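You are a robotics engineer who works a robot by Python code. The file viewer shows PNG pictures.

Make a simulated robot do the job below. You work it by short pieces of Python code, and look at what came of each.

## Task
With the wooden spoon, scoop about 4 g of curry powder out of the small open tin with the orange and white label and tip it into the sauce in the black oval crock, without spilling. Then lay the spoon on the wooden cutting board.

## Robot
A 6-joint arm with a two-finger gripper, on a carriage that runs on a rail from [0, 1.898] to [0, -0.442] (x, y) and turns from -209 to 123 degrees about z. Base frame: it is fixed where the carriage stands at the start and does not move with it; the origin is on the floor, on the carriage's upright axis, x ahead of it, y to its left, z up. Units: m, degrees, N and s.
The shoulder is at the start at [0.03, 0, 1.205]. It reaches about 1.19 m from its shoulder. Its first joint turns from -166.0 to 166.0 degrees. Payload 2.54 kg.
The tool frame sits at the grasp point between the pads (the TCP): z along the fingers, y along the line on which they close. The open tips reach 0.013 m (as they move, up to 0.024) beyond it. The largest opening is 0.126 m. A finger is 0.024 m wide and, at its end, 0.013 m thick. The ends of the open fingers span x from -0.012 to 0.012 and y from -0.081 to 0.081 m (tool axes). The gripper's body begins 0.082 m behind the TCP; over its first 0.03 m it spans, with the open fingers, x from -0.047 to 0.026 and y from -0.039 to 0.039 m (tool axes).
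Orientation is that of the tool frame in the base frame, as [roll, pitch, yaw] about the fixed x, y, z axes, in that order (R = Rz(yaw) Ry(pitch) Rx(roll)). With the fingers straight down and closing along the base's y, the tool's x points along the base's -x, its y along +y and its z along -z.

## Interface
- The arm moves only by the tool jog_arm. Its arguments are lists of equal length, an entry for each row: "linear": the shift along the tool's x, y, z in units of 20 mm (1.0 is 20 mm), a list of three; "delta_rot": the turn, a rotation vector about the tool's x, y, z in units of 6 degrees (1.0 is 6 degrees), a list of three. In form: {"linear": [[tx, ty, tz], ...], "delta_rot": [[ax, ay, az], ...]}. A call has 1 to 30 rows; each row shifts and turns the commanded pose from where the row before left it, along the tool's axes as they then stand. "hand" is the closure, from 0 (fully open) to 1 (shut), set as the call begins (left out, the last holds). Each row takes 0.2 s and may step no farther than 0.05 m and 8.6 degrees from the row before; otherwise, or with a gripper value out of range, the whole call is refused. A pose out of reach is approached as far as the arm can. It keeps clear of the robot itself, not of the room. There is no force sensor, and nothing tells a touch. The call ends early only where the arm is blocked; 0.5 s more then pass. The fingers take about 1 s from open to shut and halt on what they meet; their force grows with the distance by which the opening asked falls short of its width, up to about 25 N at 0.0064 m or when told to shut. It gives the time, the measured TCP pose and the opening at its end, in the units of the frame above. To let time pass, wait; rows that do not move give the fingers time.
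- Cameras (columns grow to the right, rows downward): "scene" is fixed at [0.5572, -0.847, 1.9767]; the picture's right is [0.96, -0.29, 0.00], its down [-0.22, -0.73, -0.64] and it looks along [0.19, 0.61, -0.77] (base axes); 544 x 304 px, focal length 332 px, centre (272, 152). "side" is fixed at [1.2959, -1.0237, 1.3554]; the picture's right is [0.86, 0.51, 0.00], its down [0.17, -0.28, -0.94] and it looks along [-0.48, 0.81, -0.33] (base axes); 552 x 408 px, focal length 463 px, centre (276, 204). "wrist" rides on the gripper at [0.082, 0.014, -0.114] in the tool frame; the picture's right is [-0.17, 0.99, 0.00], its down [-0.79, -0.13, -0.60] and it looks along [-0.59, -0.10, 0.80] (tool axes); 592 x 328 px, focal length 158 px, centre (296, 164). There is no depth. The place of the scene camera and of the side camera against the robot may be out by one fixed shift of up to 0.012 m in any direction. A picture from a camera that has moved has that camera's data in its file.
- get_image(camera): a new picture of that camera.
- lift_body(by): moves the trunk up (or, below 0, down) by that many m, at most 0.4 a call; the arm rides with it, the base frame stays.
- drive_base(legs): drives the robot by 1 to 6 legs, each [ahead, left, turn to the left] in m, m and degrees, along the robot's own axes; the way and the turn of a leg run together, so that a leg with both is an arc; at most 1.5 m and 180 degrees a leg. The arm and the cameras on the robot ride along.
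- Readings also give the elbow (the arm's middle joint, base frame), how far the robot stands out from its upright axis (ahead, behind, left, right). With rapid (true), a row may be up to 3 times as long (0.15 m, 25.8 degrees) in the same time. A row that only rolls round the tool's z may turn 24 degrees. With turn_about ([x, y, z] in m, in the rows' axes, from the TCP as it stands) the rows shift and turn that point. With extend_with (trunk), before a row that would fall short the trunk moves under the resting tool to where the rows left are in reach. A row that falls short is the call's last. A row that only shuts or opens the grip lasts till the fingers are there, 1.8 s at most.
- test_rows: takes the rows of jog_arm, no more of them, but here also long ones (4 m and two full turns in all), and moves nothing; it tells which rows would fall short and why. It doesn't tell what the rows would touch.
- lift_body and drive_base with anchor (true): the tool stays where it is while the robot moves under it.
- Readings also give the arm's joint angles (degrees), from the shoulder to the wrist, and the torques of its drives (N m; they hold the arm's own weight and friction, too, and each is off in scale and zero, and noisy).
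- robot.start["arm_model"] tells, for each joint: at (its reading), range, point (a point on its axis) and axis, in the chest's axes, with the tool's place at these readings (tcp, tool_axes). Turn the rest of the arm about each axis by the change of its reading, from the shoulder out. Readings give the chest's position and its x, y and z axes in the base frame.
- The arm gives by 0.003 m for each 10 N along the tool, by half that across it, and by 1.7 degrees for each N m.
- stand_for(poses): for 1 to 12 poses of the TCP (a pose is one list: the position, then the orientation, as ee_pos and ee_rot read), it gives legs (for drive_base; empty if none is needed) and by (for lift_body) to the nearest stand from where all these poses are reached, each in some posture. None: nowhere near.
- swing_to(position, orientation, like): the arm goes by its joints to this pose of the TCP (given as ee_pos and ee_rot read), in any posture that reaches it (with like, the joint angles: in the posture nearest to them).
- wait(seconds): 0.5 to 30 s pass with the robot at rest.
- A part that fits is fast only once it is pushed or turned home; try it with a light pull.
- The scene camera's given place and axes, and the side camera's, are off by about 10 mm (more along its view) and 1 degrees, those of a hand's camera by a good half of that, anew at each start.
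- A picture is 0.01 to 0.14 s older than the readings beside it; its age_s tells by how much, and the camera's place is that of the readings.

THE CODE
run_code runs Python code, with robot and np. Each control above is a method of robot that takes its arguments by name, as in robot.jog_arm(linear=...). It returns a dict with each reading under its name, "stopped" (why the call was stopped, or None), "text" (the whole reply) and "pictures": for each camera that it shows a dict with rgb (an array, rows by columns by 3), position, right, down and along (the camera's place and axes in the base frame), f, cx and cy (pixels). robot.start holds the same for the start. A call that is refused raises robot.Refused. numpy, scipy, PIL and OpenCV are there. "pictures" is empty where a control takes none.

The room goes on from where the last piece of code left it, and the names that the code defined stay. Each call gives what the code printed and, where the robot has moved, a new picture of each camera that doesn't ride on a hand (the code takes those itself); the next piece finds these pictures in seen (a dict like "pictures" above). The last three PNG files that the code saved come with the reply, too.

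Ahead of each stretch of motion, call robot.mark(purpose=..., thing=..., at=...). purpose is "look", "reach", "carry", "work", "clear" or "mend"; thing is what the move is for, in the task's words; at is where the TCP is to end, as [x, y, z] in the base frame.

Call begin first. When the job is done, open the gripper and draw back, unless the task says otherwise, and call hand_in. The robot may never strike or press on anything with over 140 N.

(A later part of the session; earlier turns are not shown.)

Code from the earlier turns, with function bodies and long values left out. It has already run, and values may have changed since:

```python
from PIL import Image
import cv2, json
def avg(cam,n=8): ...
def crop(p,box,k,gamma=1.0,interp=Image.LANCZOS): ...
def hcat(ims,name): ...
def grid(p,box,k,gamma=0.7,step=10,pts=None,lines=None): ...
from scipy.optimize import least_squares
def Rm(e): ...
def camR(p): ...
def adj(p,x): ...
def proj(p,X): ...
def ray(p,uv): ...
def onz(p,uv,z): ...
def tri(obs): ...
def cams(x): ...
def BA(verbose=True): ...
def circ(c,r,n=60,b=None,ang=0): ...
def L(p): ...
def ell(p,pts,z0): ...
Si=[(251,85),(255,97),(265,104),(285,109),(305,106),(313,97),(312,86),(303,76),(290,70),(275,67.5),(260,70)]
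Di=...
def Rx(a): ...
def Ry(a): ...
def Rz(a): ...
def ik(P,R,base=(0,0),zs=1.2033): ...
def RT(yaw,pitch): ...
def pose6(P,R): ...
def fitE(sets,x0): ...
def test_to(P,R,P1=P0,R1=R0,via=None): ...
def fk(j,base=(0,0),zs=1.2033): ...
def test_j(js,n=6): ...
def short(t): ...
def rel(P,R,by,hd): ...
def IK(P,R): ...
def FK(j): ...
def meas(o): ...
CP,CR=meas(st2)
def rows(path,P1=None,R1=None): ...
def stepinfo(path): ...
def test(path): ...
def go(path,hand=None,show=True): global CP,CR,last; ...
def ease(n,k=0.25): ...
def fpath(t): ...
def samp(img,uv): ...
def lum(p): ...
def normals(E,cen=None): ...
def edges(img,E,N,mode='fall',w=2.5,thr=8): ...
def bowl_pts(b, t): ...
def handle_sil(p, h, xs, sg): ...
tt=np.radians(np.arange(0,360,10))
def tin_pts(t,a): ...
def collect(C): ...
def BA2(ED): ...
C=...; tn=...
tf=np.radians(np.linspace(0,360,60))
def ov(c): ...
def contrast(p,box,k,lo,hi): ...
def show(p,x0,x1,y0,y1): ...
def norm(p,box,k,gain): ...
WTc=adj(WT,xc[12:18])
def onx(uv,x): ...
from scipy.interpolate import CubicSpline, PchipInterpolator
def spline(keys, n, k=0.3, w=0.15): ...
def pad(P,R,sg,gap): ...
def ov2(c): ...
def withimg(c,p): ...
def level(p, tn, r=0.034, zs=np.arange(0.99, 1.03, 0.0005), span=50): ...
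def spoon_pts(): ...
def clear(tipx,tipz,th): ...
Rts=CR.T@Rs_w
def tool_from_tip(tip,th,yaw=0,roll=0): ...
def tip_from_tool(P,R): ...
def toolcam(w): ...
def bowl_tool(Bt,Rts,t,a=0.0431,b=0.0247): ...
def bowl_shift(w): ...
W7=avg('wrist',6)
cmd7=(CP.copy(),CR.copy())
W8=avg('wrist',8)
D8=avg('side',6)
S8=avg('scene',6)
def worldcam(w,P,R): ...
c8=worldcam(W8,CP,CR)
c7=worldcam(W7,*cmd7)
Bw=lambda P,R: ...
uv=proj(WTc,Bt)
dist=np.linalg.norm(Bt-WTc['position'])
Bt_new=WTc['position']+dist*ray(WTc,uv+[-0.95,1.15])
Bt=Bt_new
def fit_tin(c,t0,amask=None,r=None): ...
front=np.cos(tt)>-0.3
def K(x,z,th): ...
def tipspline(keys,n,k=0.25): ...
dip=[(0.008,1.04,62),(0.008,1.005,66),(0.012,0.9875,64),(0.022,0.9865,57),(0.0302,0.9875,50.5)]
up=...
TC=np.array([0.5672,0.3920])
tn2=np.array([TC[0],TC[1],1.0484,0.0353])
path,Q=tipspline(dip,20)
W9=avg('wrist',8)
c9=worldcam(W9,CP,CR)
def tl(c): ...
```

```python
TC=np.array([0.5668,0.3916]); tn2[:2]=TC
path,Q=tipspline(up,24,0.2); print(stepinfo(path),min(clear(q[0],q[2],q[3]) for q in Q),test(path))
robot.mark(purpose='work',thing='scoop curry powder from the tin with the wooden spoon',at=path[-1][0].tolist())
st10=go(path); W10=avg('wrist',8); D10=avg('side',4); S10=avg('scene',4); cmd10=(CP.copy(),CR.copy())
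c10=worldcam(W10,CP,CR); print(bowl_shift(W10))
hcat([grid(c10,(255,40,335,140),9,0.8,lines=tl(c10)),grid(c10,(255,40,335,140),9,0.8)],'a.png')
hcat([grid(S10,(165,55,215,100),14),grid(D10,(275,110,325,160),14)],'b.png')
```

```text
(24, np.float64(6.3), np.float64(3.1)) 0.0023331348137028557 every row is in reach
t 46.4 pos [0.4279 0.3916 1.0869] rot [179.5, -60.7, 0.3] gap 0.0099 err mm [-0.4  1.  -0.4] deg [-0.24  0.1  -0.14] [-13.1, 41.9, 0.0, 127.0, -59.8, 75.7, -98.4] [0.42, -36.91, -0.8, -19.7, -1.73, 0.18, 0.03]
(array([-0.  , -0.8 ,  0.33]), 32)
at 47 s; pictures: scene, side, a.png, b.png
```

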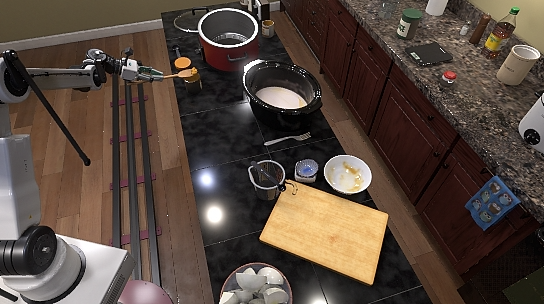

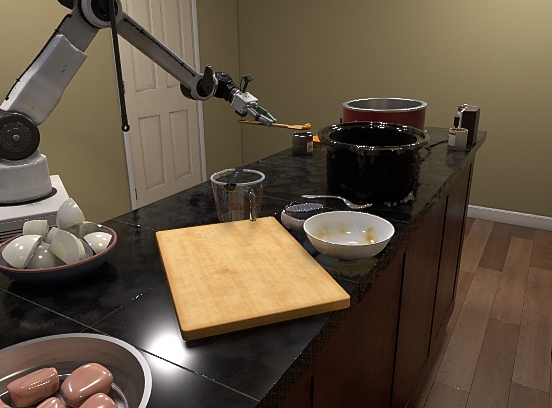

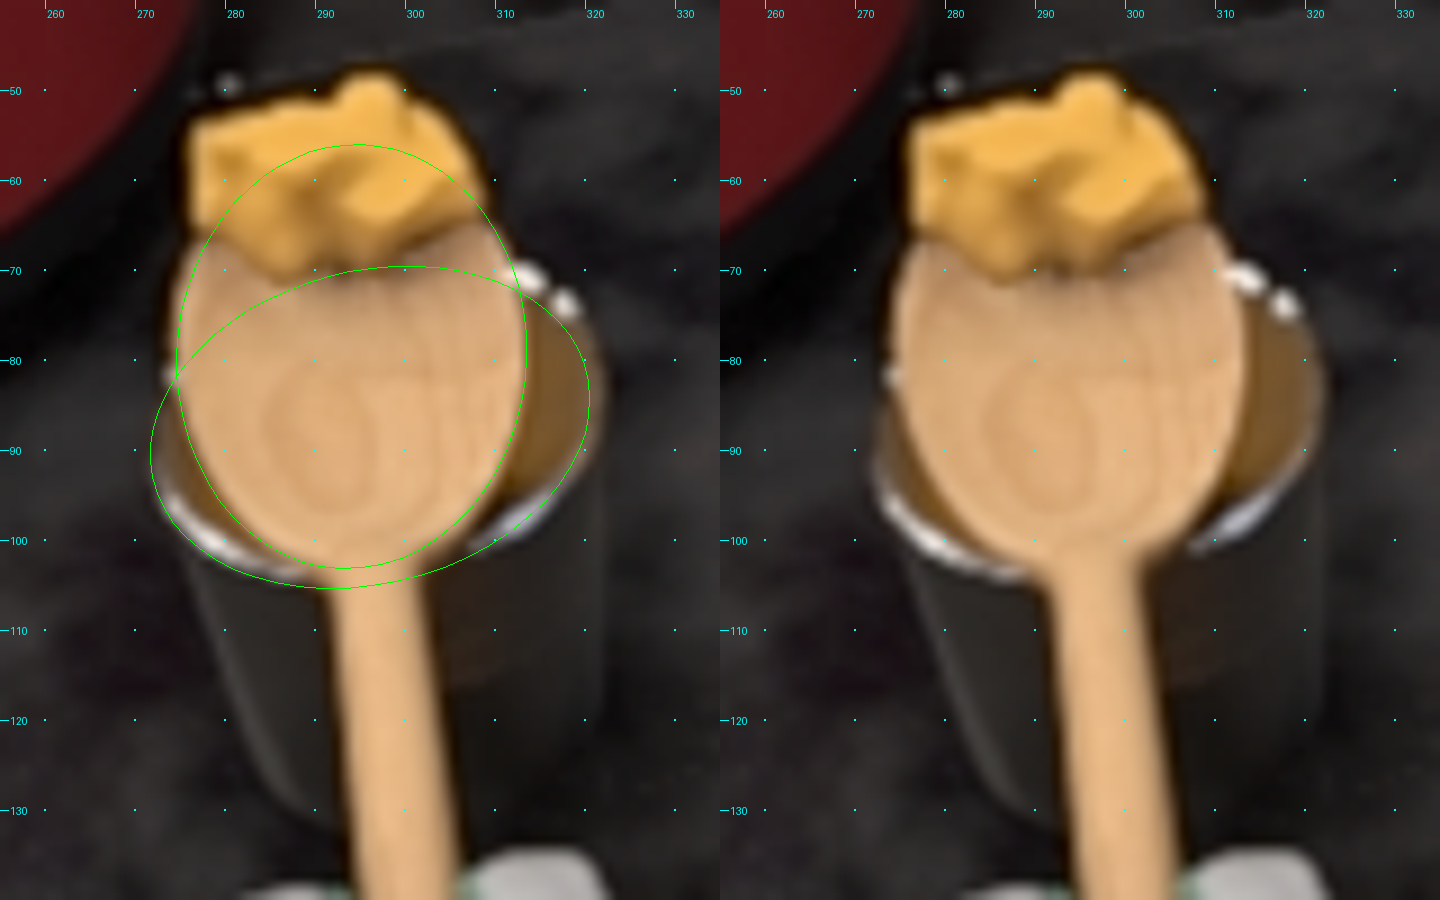

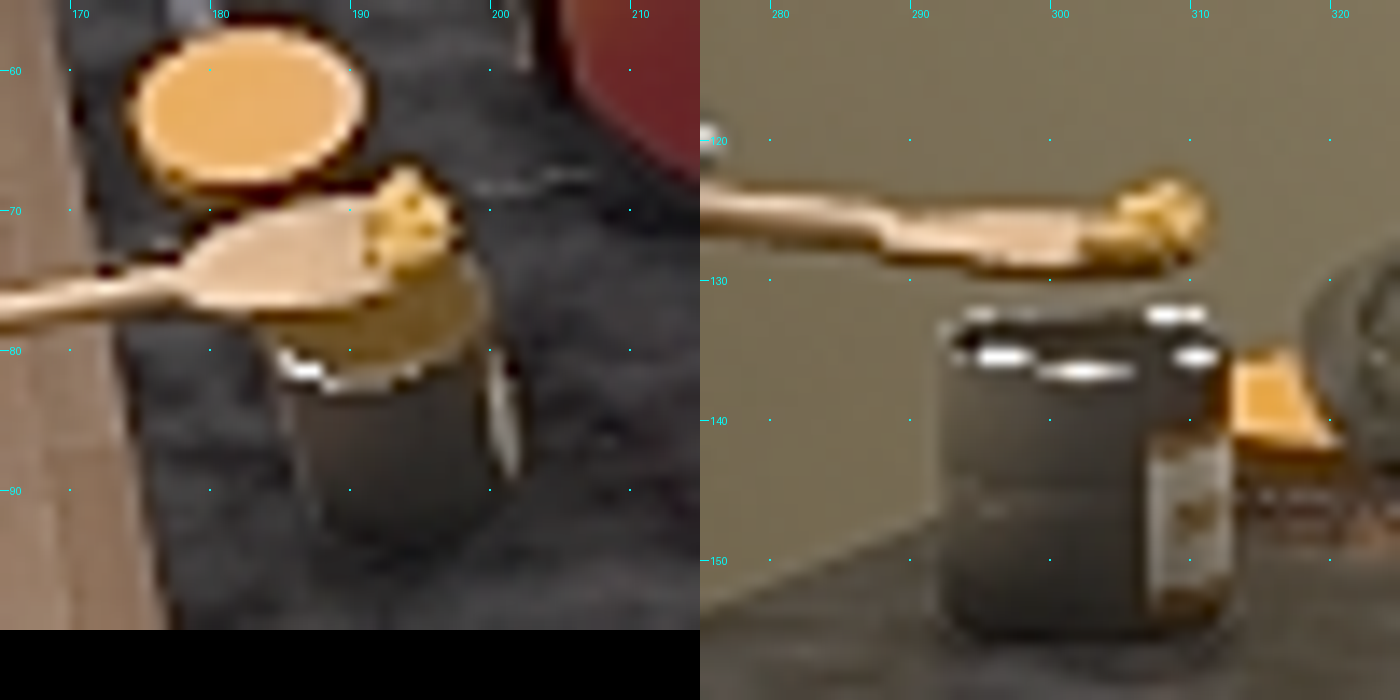

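```python
W10=avg('wrist',20); D10=avg('side',20); S10=avg('scene',20)
def enh(p,box,k,lo,hi,sh=0):
    x0,y0,x1,y1=box; a=p['f32']
    if sh: a=a+sh*(a-cv2.GaussianBlur(a,(0,0),1.2))
    a=np.clip((a[y0:y1,x0:x1]-lo)/(hi-lo),0,1)*255
    return Image.fromarray(a.astype(np.uint8)).resize(((x1-x0)*k,(y1-y0)*k),Image.LANCZOS)
hcat([enh(W8,(268,32,322,86),14,10,170,1),enh(W9,(268,36,322,90),14,10,140,1)],'a.png')
hcat([enh(W10,(270,42,316,80),18,20,250,1),enh(W7,(195,125,235,170),15,10,170,1)],'b.png')
Pb,Rb=CP+CR@Bt,CR@Rts
Bw=lambda P,R: bowl_tool(Bt,Rts,tf)@R.T+P
hcat([grid(withimg('S',S10),(180,62,204,82),30,1,lines=[proj(C['S'],Bw(CP,CR))]),grid(withimg('D',D10),(290,116,316,136),30,1,lines=[proj(C['D'],Bw(CP,CR))])],'c.png')
c10=worldcam(W10,CP,CR)
for uv in((286,71.5),(296,70),(307,65),(277,65)):
    print(uv,[((onz(c10,uv,Pb[2]+dz)-Pb)*1000).round(1) for dz in(0,-0.005)])
```

```text
(286, 71.5) [array([14.2,  9.1,  0. ]), array([21.4,  9.8, -5. ])]
(296, 70) [array([13.4, -4.1,  0. ]), array([20.6, -3.9, -5. ])]
(307, 65) [array([ 18.9, -19.1,   0. ]), array([ 26.3, -19.4,  -5. ])]
(277, 65) [array([30.9, 20.7,  0. ]), array([38.7, 21.8, -5. ])]
at 47 s; pictures: a.png, b.png, c.png
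```

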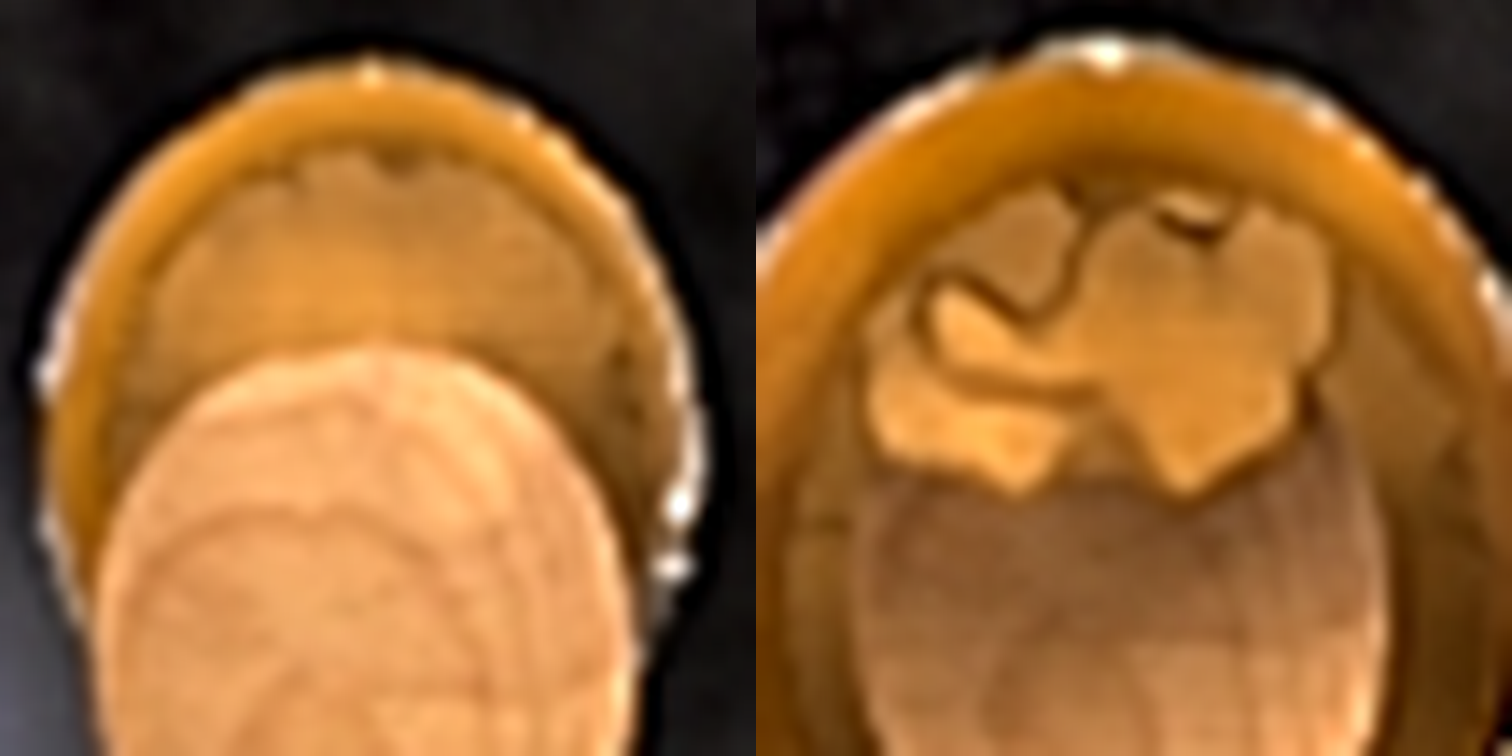

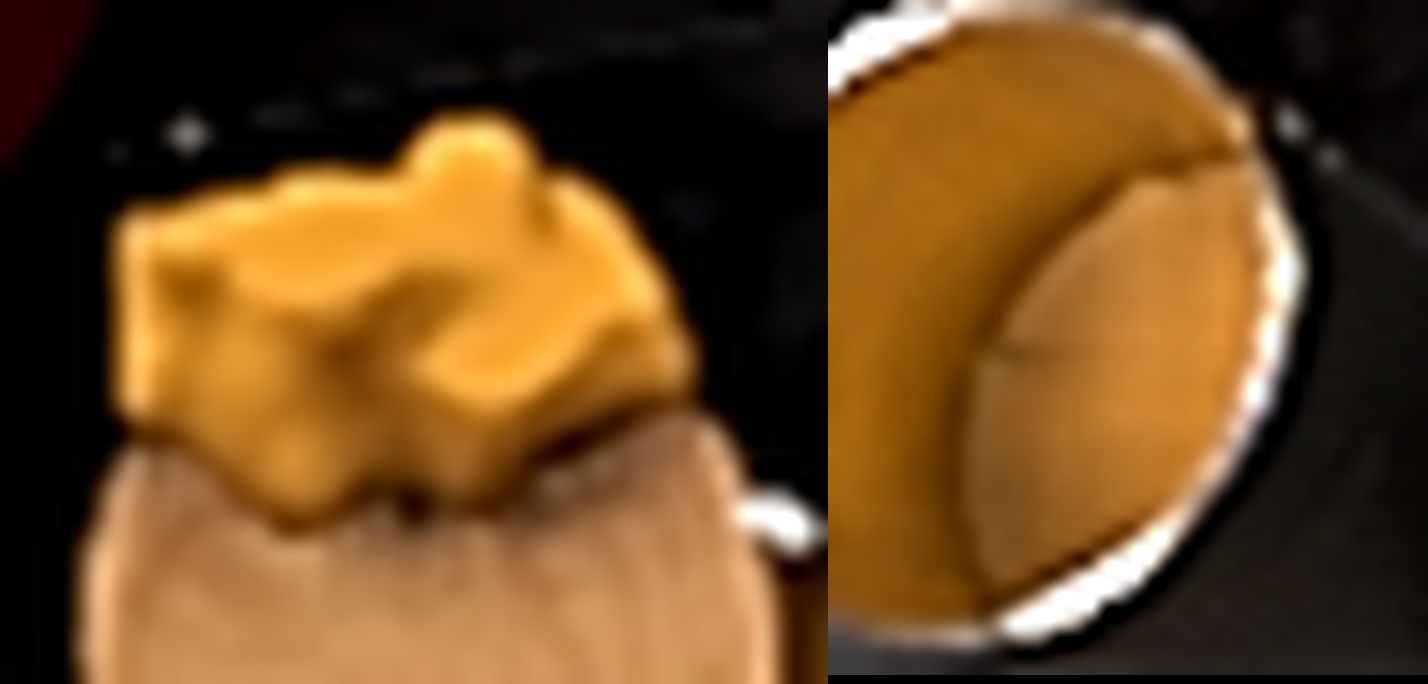

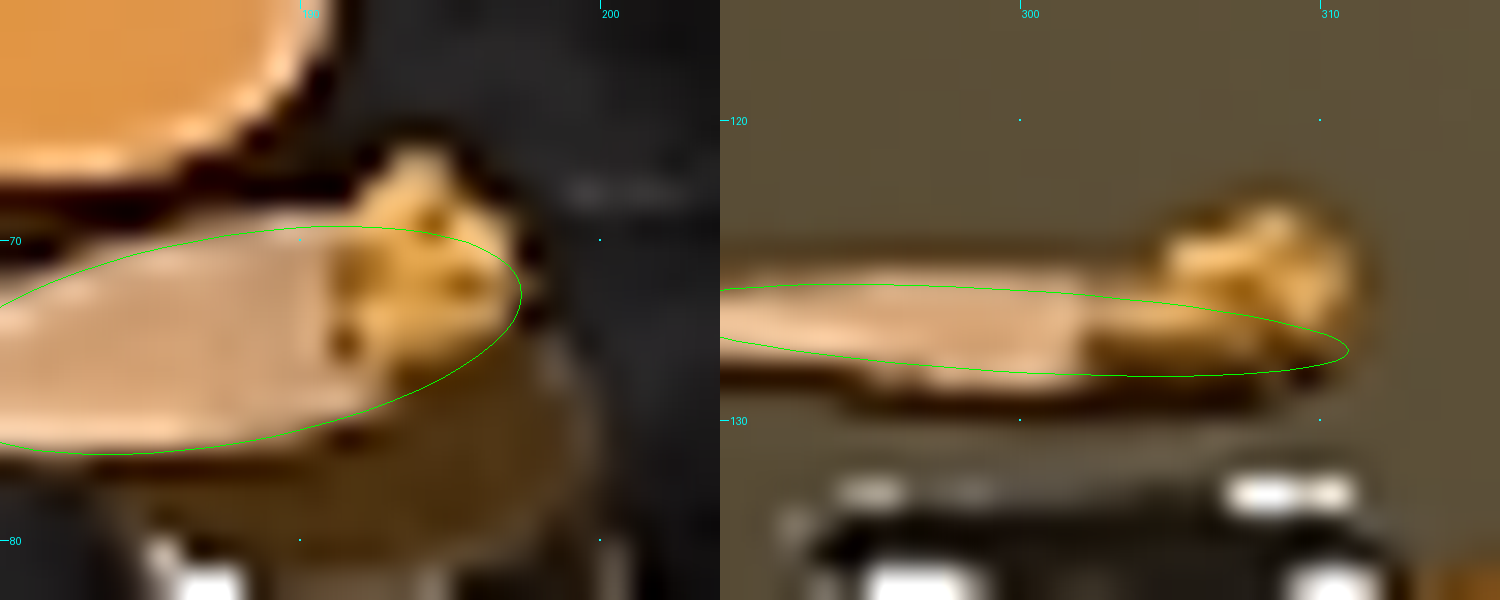

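```python
from matplotlib.path import Path as MP
```

```text
Traceback (most recent call last):
  File "code31", line 2, in <module>
    from matplotlib.path import Path as MP
ModuleNotFoundError: No module named 'matplotlib'
at 47 s; pictures: none, as the robot has not moved
```

```python
def inpoly(poly,uv):
    k=20; x0,y0=poly.min(0)-2; m=np.zeros((int((poly[:,1].max()-y0+2)*k),int((poly[:,0].max()-x0+2)*k)),np.uint8)
    cv2.fillPoly(m,[np.round((poly-[x0,y0])*k).astype(np.int32)],1)
    i=np.round((uv-[x0,y0])*k).astype(int); ok=(i[:,0]>=0)&(i[:,1]>=0)&(i[:,0]<m.shape[1])&(i[:,1]<m.shape[0])
    r=np.zeros(len(uv),bool); r[ok]=m[i[ok,1],i[ok,0]]>0; return r
pW=np.array([(115,215),(200,195),(290,170),(395,170),(420,125),(470,110),(520,125),(545,175),(590,180),(650,250),(700,350),(690,405),(620,420),(540,475),(490,510),(420,500),(350,500),(300,530),(250,500),(170,440),(120,410)])/18+[270,42]
pS=np.array([(330,255),(360,205),(400,155),(440,150),(470,195),(510,225),(515,300),(490,330),(420,365),(370,375),(330,355)])/30+[180,62]
pD=(np.array([(1085,290),(1160,280),(1170,240),(1230,215),(1280,200),(1330,230),(1355,280),(1340,340),(1290,360),(1180,370),(1085,360)])-[720,0])/30+[290,116]
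gx,gy,gz=np.meshgrid(np.arange(0,0.055,0.001),np.arange(-0.035,0.035,0.001),np.arange(-0.009,0.025,0.001),indexing='ij')
G=np.c_[gx.ravel(),gy.ravel(),gz.ravel()]; Gw=G@Rb.T+Pb
f2=(G[:,0]/0.041)**2+(G[:,1]/0.023)**2
floor=np.where(f2<1,-0.007*np.sqrt(np.clip(1-f2,0,1)),0)+0.001
for offS,offD in (((0,0),(0,0)),((0.2,0.4),(0,0.2))):
    mW=inpoly(pW,proj(c10,Gw)); mS=inpoly(pS+offS,proj(C['S'],Gw)); mD=inpoly(pD+offD,proj(C['D'],Gw))|(G[:,2]<0)
    m=mW&mS&mD&(G[:,2]>floor); print('hull ml',m.sum()/1000,G[m].min(0),G[m].max(0),'footprint mm2',m.reshape(gx.shape).any(2).sum())
H=m.reshape(gx.shape).sum(2)
for row in H[::3,::3][::-1]: print(' '.join('%2d'%v if v else ' .' for v in row[::-1]))
```

```text
hull ml 10.684 [ 0.014 -0.02  -0.004] [0.043 0.02  0.015] footprint mm2 926
hull ml 10.404 [ 0.015 -0.021 -0.004] [0.043 0.02  0.015] footprint mm2 931
 .  .  .  .  .  .  .  .  .  .  .  .  .  .  .  .  .  .  .  .  .  .  .  .
 .  .  .  .  .  .  .  .  .  .  .  .  .  .  .  .  .  .  .  .  .  .  .  .
 .  .  .  .  .  .  .  .  .  .  .  .  .  .  .  .  .  .  .  .  .  .  .  .
 .  .  .  .  .  .  .  .  .  .  .  .  .  .  .  .  .  .  .  .  .  .  .  .
 .  .  .  .  .  .  .  .  .  .  6  6  6  8  8  5  .  .  .  .  .  .  .  .
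 .  .  .  .  .  .  .  .  8  9 10 11 10 12 10  9  3  .  .  .  .  .  .  .
 .  .  .  .  .  1  7 10 12 13 14 13 13 14 15 11  6  3  .  .  .  .  .  .
 .  .  .  .  .  8 10 13 15 16 16 16 16 17 17 15  8  5  .  .  .  .  .  .
 .  .  .  .  .  8 10 15 17 19 18 18 17 18 18 17 12  7  1  .  .  .  .  .
 .  .  .  .  .  5 10 13 17 18 19 18 18 18 17 15 12  9  2  .  .  .  .  .
 .  .  .  .  .  .  5 10 13 17 17 17 17 15 13 12 11 10  5  .  .  .  .  .
 .  .  .  .  .  .  .  4  9 13 14 14 12 12 12 11 11  9  .  .  .  .  .  .
 .  .  .  .  .  .  .  .  4  7  8  8  9 10 10  9  .  .  .  .  .  .  .  .
 .  .  .  .  .  .  .  .  .  .  .  .  .  1  1  .  .  .  .  .  .  .  .  .
 .  .  .  .  .  .  .  .  .  .  .  .  .  .  .  .  .  .  .  .  .  .  .  .
 .  .  .  .  .  .  .  .  .  .  .  .  .  .  .  .  .  .  .  .  .  .  .  .
 .  .  .  .  .  .  .  .  .  .  .  .  .  .  .  .  .  .  .  .  .  .  .  .
 .  .  .  .  .  .  .  .  .  .  .  .  .  .  .  .  .  .  .  .  .  .  .  .
 .  .  .  .  .  .  .  .  .  .  .  .  .  .  .  .  .  .  .  .  .  .  .  .
at 47 s; pictures: none, as the robot has not moved
```

```python
def spoonpath(keys,n,k=0.35):
    # keys: tipx,tipy,tipz,pitch,yaw,roll ; smooth start and stop
    t0,e0=tip_from_tool(CP,CR); A=np.array([[*t0,e0[1],e0[0],e0[2]]]+[list(q) for q in keys],float)
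    d=np.linalg.norm(np.diff(A,axis=0)*[1,1,1,0.002,0.002,0.001],axis=1); u=np.r_[0,np.cumsum(d)]/d.sum()
    f=PchipInterpolator(u,A); t=(np.arange(n)+0.5)/n; v=np.sin(np.pi/2*np.minimum(1,np.minimum(t,1-t)/k))**2+0.02
    Q=f(np.cumsum(v)/v.sum()); return [tool_from_tip(q[:3],q[3],q[4],q[5]) for q in Q],Q
path,Q=spoonpath([(TC[0]+0.022,TC[1]-0.002,1.11,-10,0,0)],10); print(stepinfo(path),test(path))
robot.mark(purpose='carry',thing='curry powder on the spoon to the black crock',at=tool_from_tip([0.93,0.135,1.18],0)[0].tolist())
st11=go(path); W11=avg('wrist',12); D11=avg('side',12); S11=avg('scene',12); cmd11=(CP.copy(),CR.copy()); print(bowl_shift(W11))
hcat([enh(W10,(268,40,320,110),12,10,250,0.5),enh(W11,(268,40,320,110),12,10,250,0.5)],'a.png')
hcat([grid(S11,(165,50,215,100),14),grid(D11,(275,105,325,160),14)],'b.png')
```

```text
(10, np.float64(2.0), np.float64(1.5)) every row is in reach
t 48.7 pos [0.4195 0.3898 1.0941] rot [180.0, -70.5, 0.1] gap 0.0099 err mm [ 0.2  1.2 -1.5] deg [-0.   0.3  0.1] [-15.0, 43.3, 0.0, 130.9, -70.0, 76.1, -95.0] [1.08, -37.1, -0.45, -19.62, -1.93, 0.25, 0.11]
(array([-0.15, -0.94,  0.49]), 32)
at 49 s; pictures: scene, side, a.png, b.png
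```

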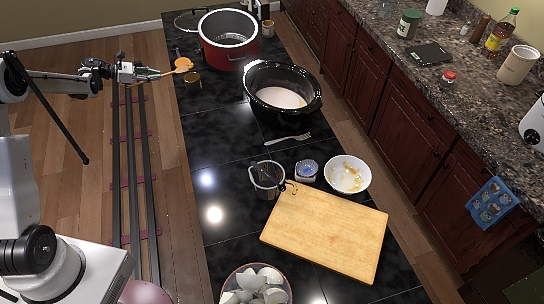

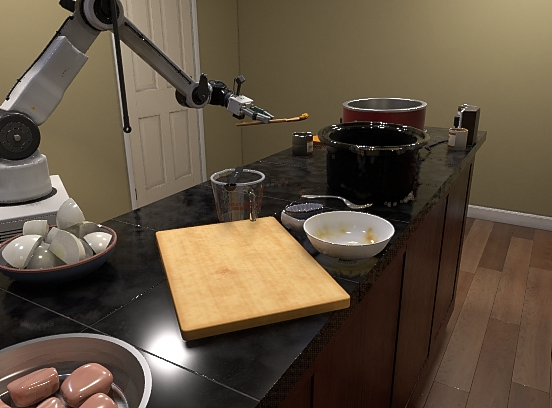

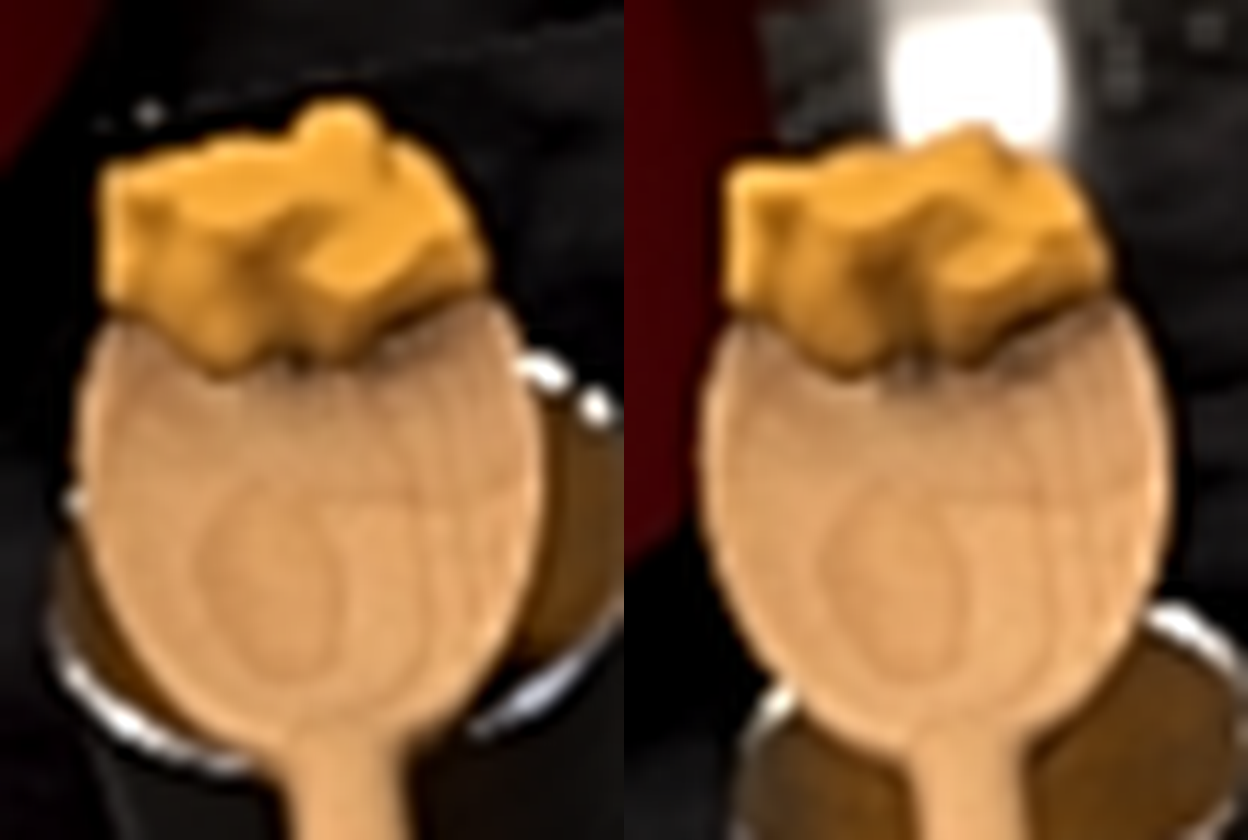

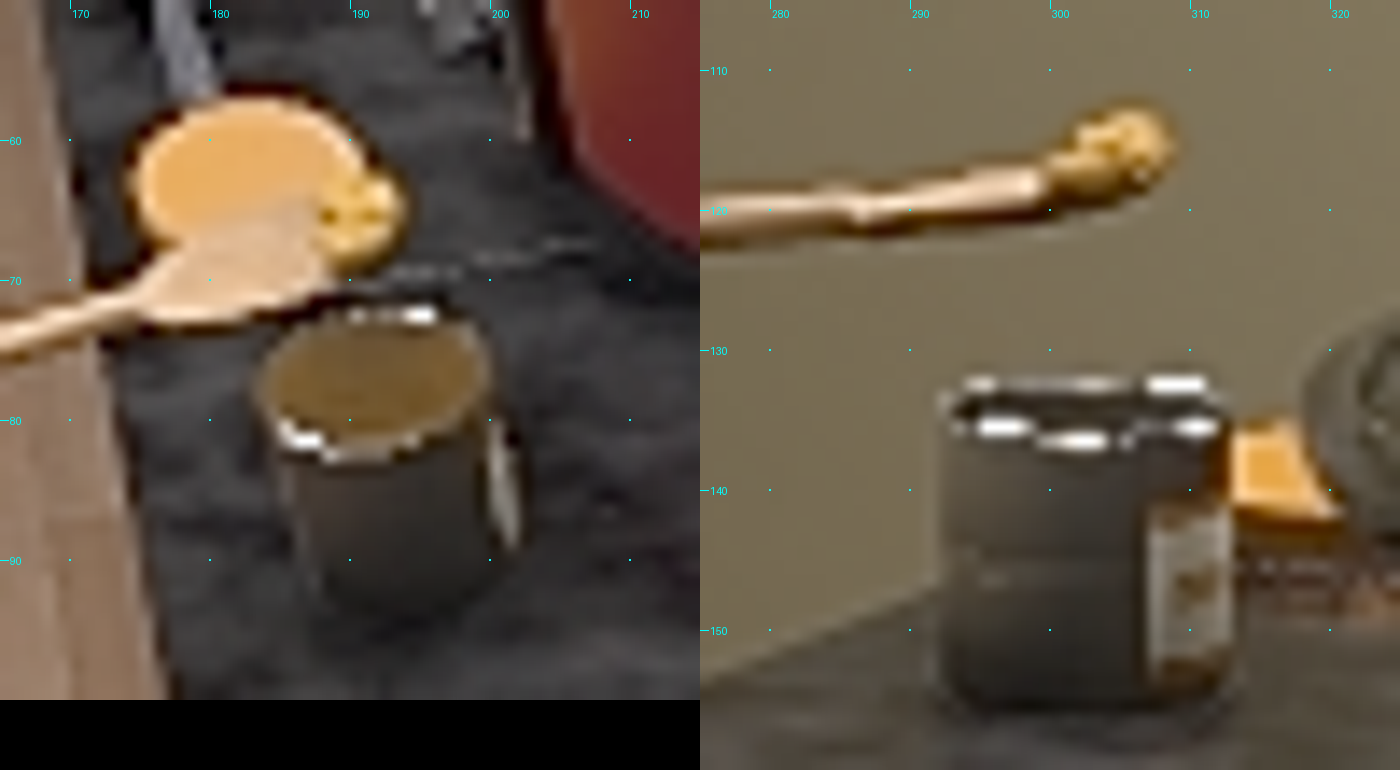

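```python
ck=fitE([(C['S'],Si),(C['D'],Di)],[0.9,0.133,1.117,0.134,0.113,-62]); print('crock',ck)
print('sauce far edge',[onz(C['S'],(275,86.7),z).round(3) for z in(1.0,1.02,1.04)])
path,Q=spoonpath([(0.65,0.352,1.160,-10,0,0),(0.735,0.295,1.188,-8,0,0)],14,0.45); print(stepinfo(path),test(path))
st12=go(path); W12=avg('wrist',12); D12=avg('side',12); S12=avg('scene',12); cmd12=(CP.copy(),CR.copy()); print(bowl_shift(W12))
c12=worldcam(W12,CP,CR); u=proj(c12,tn2[:3]).astype(int); print(u,fit_tin(c12,tn2))
grid(c12,(130,0,460,260),4,0.8).save('a.png')
bx=(u[0]-24,u[1]-22,u[0]+30,u[1]+26)
hcat([enh(W12,bx,14,10,190,0.7),enh(W12,(268,40,320,88),14,10,250,0.5)],'b.png')
```

```text
crock [  0.9022701    0.12906901   1.11836255   0.13516057   0.11338119 -62.65515685]
sauce far edge [array([0.921, 0.275, 1.   ]), array([0.914, 0.252, 1.02 ]), array([0.906, 0.229, 1.04 ])]
(14, np.float64(24.5), np.float64(0.5)) every row is in reach
t 52.2 pos [0.5641 0.2943 1.1784] rot [179.5, -68.8, 0.6] gap 0.0099 err mm [-1.   0.3 -1.1] deg [-0.18 -0.    0.13] [-0.9, 32.9, 0.0, 123.8, -66.2, 63.4, -101.4] [1.3, -34.25, -0.07, -21.02, -1.57, 0.0, 0.08]
(array([ 0.01, -0.87,  0.45]), 32)
[252 212] (array([0.5695, 0.3913, 1.0484, 0.0355]), 23, np.float64(0.39))
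at 52 s; pictures: scene, side, a.png, b.png
```

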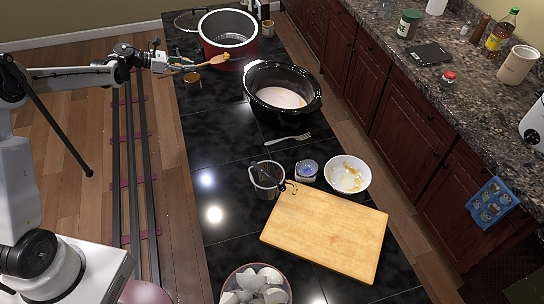

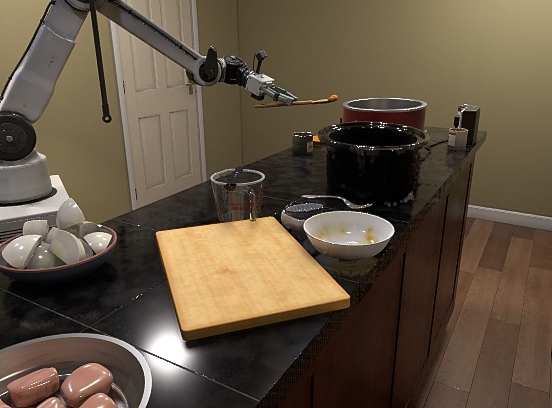

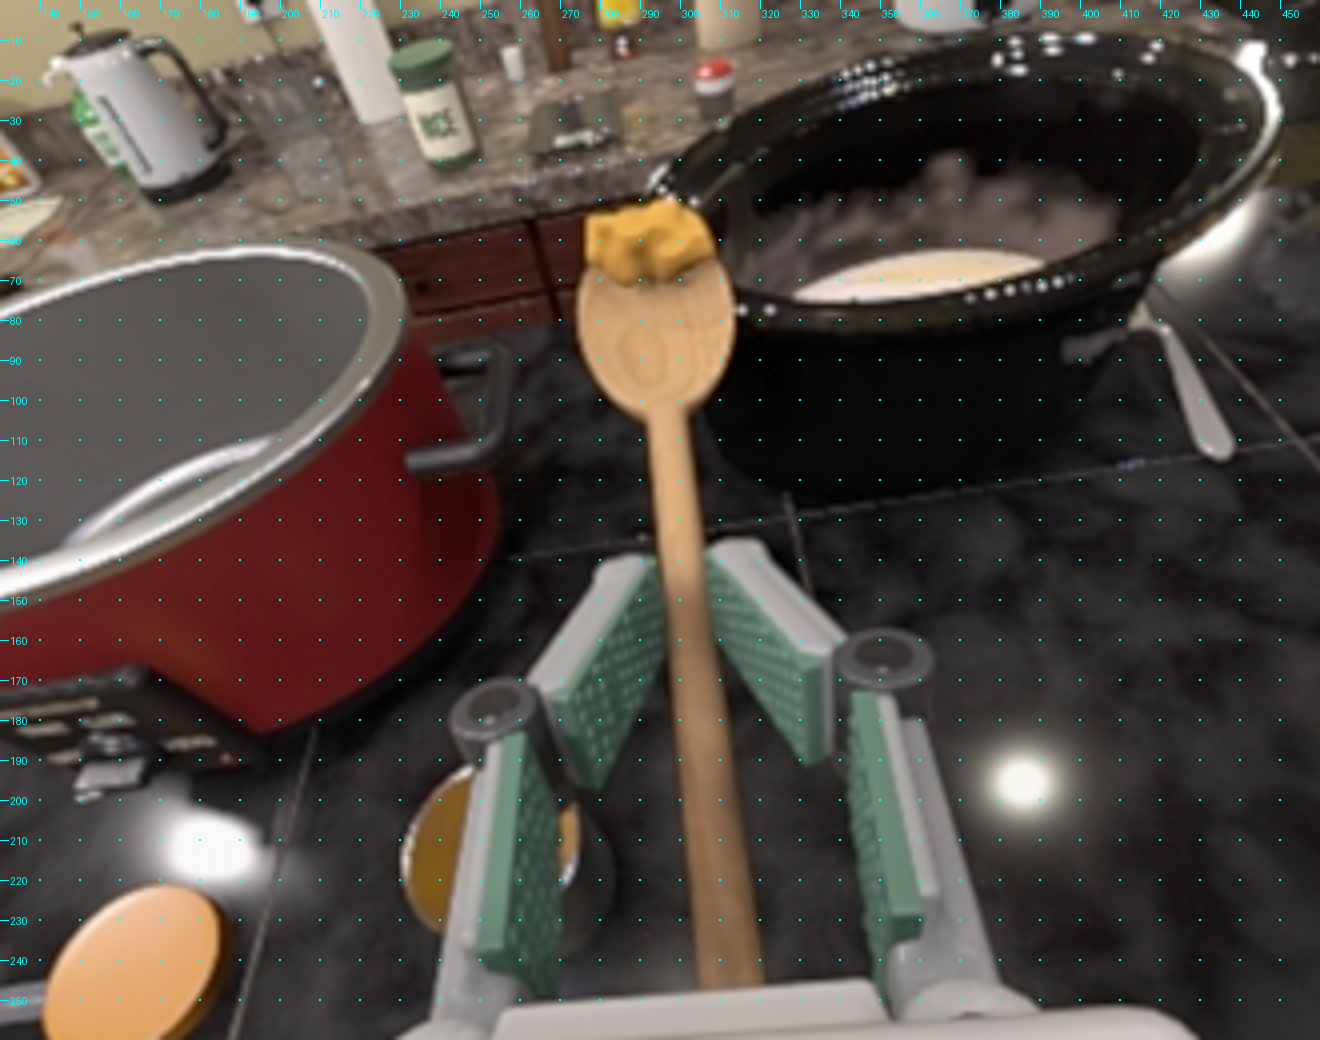

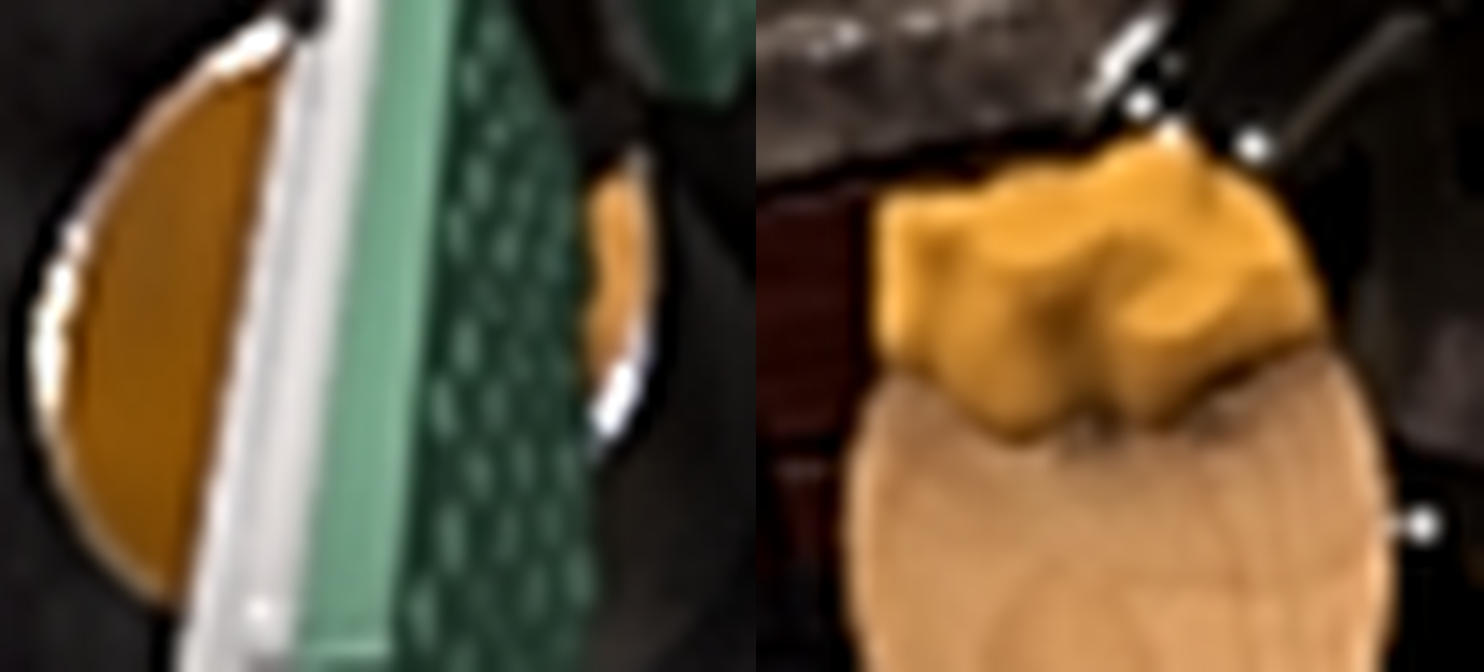

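```python
for q in [(0.76,0.26,1.19,-6),(0.77,0.24,1.19,-5),(0.78,0.22,1.19,-4),(0.79,0.23,1.19,0),(0.80,0.21,1.19,0),(0.82,0.20,1.19,0),(0.76,0.22,1.19,-4)]:
    P,R=tool_from_tip(q[:3],q[3]); c=worldcam(W12,P,R)
    E=proj(c,tin_pts(tn2,tf)); F=proj(c,tin_pts([*TC,1.0,0.034],tf))
    Gp=np.array([[x,y,1.0] for x in np.linspace(-.034,.034,15) for y in np.linspace(-.034,.034,15) if x*x+y*y<.034**2])+[*TC,0]
    U=proj(c,Gp); vis=inpoly(E,U)&(U[:,0]<246-(U[:,1]-190)*0.13)&(U[:,1]<255)
    print(q,E.min(0).round(),E.max(0).round(),F.min(0).round(),vis.mean().round(2))
```

```text
(0.76, 0.26, 1.19, -6) [211. 207.] [253. 254.] [228. 214.] 0.34
(0.77, 0.24, 1.19, -5) [200. 213.] [242. 261.] [218. 219.] 0.58
(0.78, 0.22, 1.19, -4) [189. 219.] [231. 267.] [209. 224.] 0.52
(0.79, 0.23, 1.19, 0) [202. 219.] [241. 266.] [219. 222.] 0.59
(0.8, 0.21, 1.19, 0) [190. 226.] [229. 274.] [209. 228.] 0.41
(0.82, 0.2, 1.19, 0) [181. 239.] [222. 289.] [202. 239.] 0.16
(0.76, 0.22, 1.19, -4) [192. 207.] [232. 252.] [211. 213.] 0.55
at 52 s; pictures: none, as the robot has not moved
```

```python
path,Q=spoonpath([(0.775,0.238,1.19,-4,0,0)],8,0.5); print(stepinfo(path),test(path))
st13=go(path); W13=avg('wrist',16); D13=avg('side',12); S13=avg('scene',12); cmd13=(CP.copy(),CR.copy()); print(bowl_shift(W13))
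c13=worldcam(W13,CP,CR); u=proj(c13,tn2[:3]).astype(int); t13=fit_tin(c13,tn2); print(u,t13); t13=t13[0]
bx=(u[0]-24,u[1]-26,u[0]+28,u[1]+28)
hcat([enh(W13,bx,14,10,190,0.7),grid(c13,bx,14,0.8,lines=[proj(c13,tin_pts(t13,tf)),proj(c13,tin_pts([*t13[:2],1.0025,0.034],tf)),proj(c13,tin_pts([*t13[:2],0.9925,0.034],tf))])],'a.png')
hcat([enh(W13,(268,40,320,88),14,10,250,0.5),grid(D13,(325,85,365,115),20)],'b.png')
```

```text
(8, np.float64(16.7), np.float64(0.9)) every row is in reach
t 54.1 pos [0.6029 0.238  1.1928] rot [179.9, -65.1, 0.2] gap 0.0099 err mm [-2.   1.  -0.6] deg [-0.04 -0.3   0.11] [4.9, 28.2, 0.0, 122.2, -60.6, 58.9, -106.3] [1.75, -31.29, -0.36, -21.91, -1.68, -0.01, 0.11]
(array([-0.48, -0.6 ,  0.09]), 31)
[220 237] (array([0.569 , 0.3902, 1.0484, 0.0355]), 33, np.float64(0.33))
at 54 s; pictures: scene, side, a.png, b.png
```

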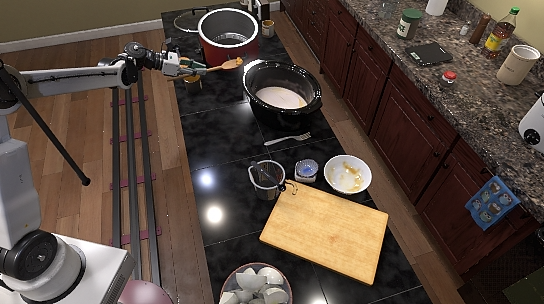

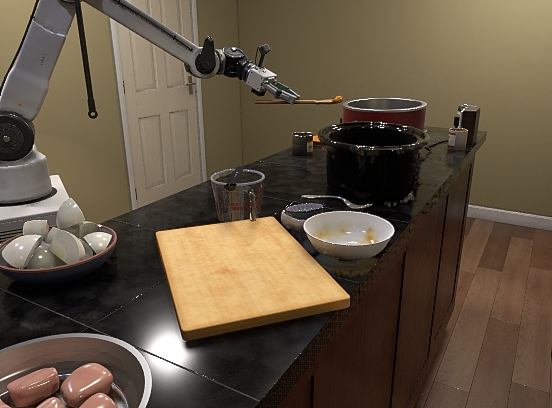

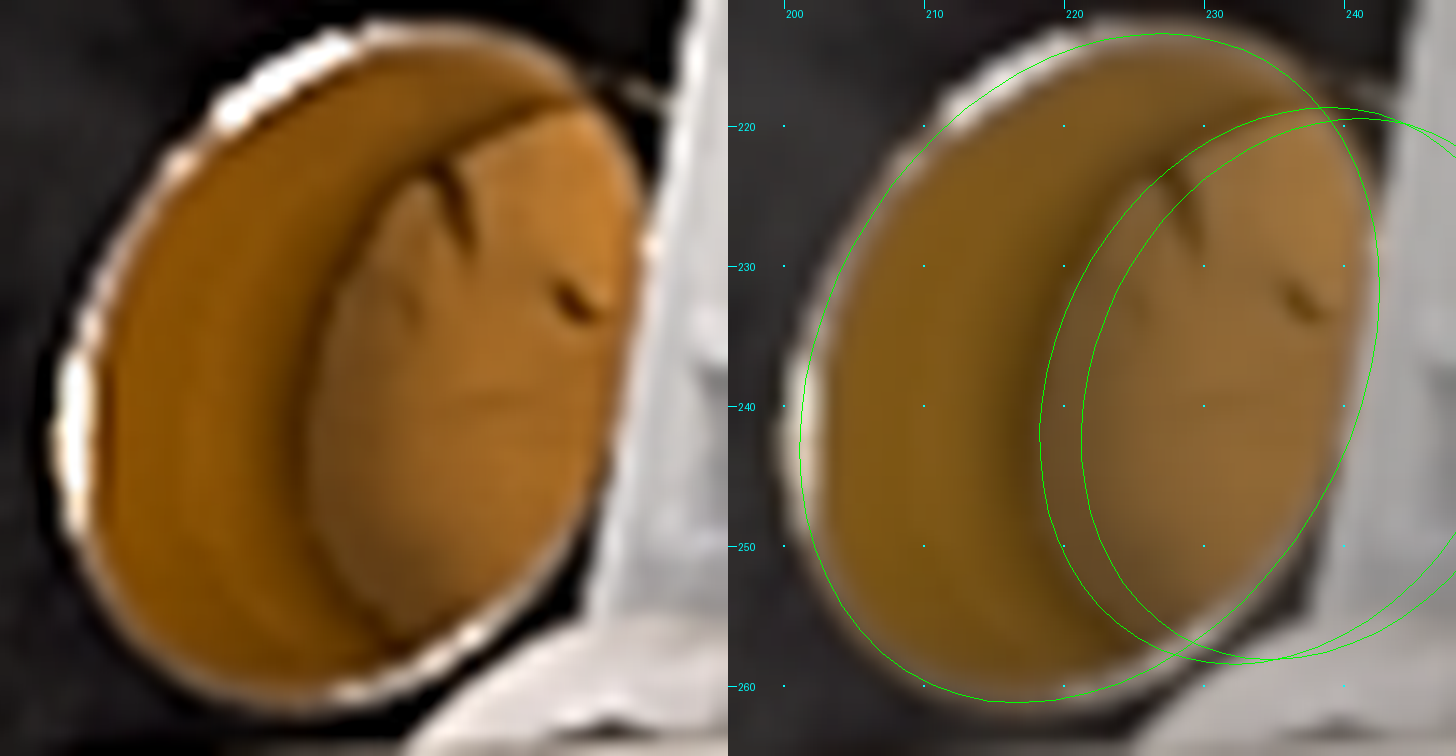

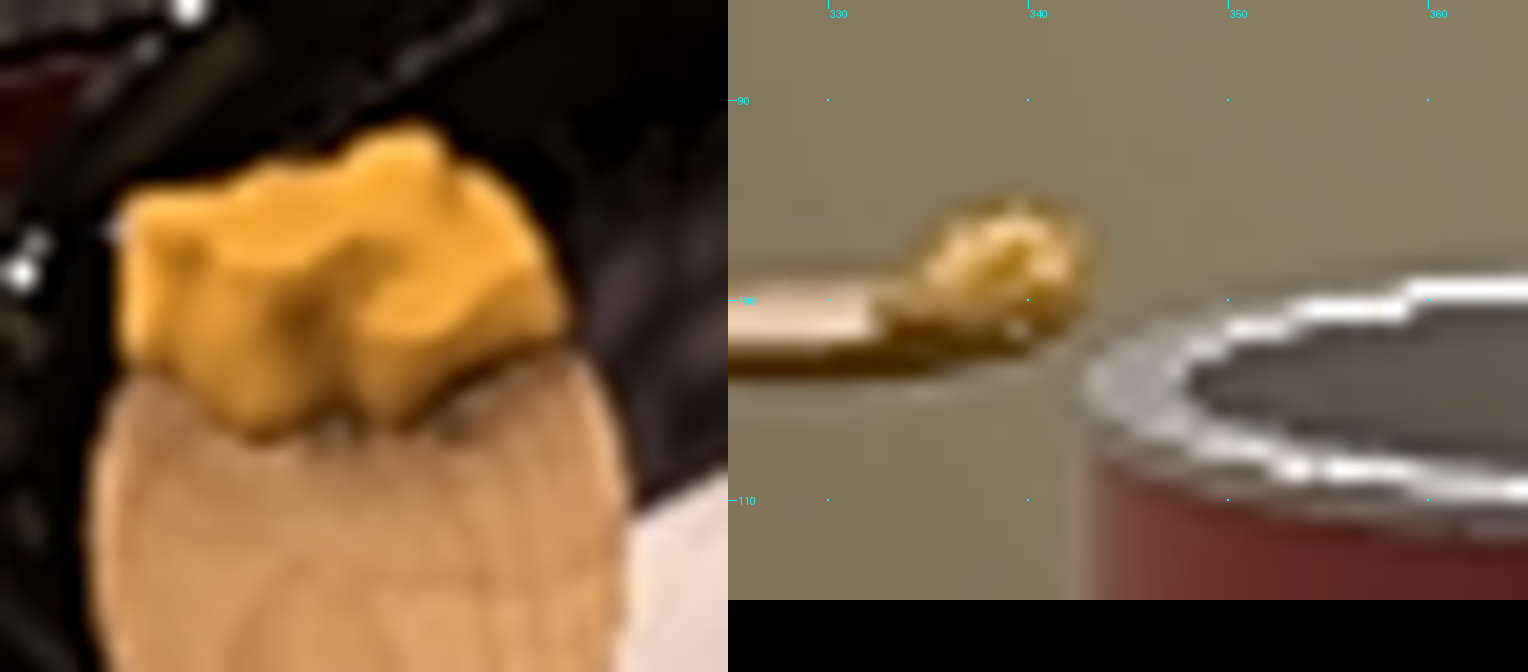

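```python
def level2(c,t,angs,r=0.034):
    zs=np.arange(0.990,1.016,0.00025); a=np.radians(angs)
    img=c['f32'][...,2]+0.3*c['f32'][...,0]
    pr=np.array([np.mean([samp(img,proj(c,tin_pts([t[0],t[1],z,r],a+da))) for da in(-.04,0,.04)],0) for z in zs])
    gr=-np.gradient(pr,zs,axis=0); return ((zs[gr.argmax(0)]-0.9777)*1000).round(1)
def fit_tin2(c,t0,am=None):
    t=np.array(t0,float); a=np.radians(np.arange(0,360,5))
    for it in range(4):
        E=proj(c,tin_pts(t,a)); N=normals(E,E.mean(0)); Q,ok=edges(c['f32'][...,2],E,N,'ridge',1.5,4)
        f=lambda x: np.sum((proj(c,tin_pts([x[0],x[1],t[2],x[2]],a[ok]))-Q[ok])*N[ok],1)
        o=least_squares(f,[t[0],t[1],t[3]],loss='cauchy',f_scale=0.2,x_scale=0.001); t[[0,1,3]]=o.x
    return t
angs=np.arange(20,141,10); print(angs)
t7=fit_tin2(c7,[0.5679,0.393,1.0484,0.0355]); t13=fit_tin2(c13,t13); print(t7,t13)
print('before',level2(c7,t7,angs)); print('after ',level2(c13,t13,angs))
for n in('W0','W1','W2'):
    t_=fit_tin2(C[n],tn); print(n,t_.round(4),level2(C[n],t_,np.arange(-30,61,10)))
def Bw_(cmd): return bowl_tool(Bt,Rts,tf)@cmd[1].T+cmd[0]
ims=[]
for D_,cm in((D11,cmd11),(D12,cmd12),(D13,cmd13)):
    u=proj(C['D'],tip_from_tool(*cm)[0]).astype(int); print(u); ims.append(grid(withimg('D',D_),(u[0]-16,u[1]-9,u[0]+5,u[1]+6),24,1,step=5,lines=[proj(C['D'],Bw_(cm))]))
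hcat(ims,'a.png'); ims=[]
for D_,cm in((S11,cmd11),(S12,cmd12),(S13,cmd13)):
    u=proj(C['S'],tip_from_tool(*cm)[0]).astype(int); print(u); ims.append(grid(withimg('S',D_),(u[0]-14,u[1]-8,u[0]+5,u[1]+8),26,1,step=5,lines=[proj(C['S'],Bw_(cm))]))
hcat(ims,'b.png')
```

```text
[ 20  30  40  50  60  70  80  90 100 110 120 130 140]
[0.56792651 0.392945   1.0484     0.03543532] [0.56911168 0.39025081 1.0484     0.03542952]
before [26.3 24.5 24.5 24.5 24.5 25.5 25.3 25.5 26.3 25.8 16.5 28.  34.8]
after  [22.5 23.3 13.5 26.8 25.  26.  25.3 25.  25.5 26.3 26.8 26.3 25. ]
W0 [0.5684 0.3917 1.0484 0.0347] [26.5 23.8 24.3 25.  25.8 25.5 24.5 25.  26.  27. ]
W1 [0.5681 0.3914 1.0484 0.0353] [24.8 23.  22.  24.3 24.8 26.3 24.  25.  24.3 12.3]
W2 [0.5682 0.3914 1.0484 0.0351] [24.8 23.  22.8 25.3 24.5 26.  24.5 24.8 24.3 16.5]
[308 116]
[337  98]
[342 100]
[193  64]
[230  55]
[243  61]
at 54 s; pictures: a.png, b.png
```

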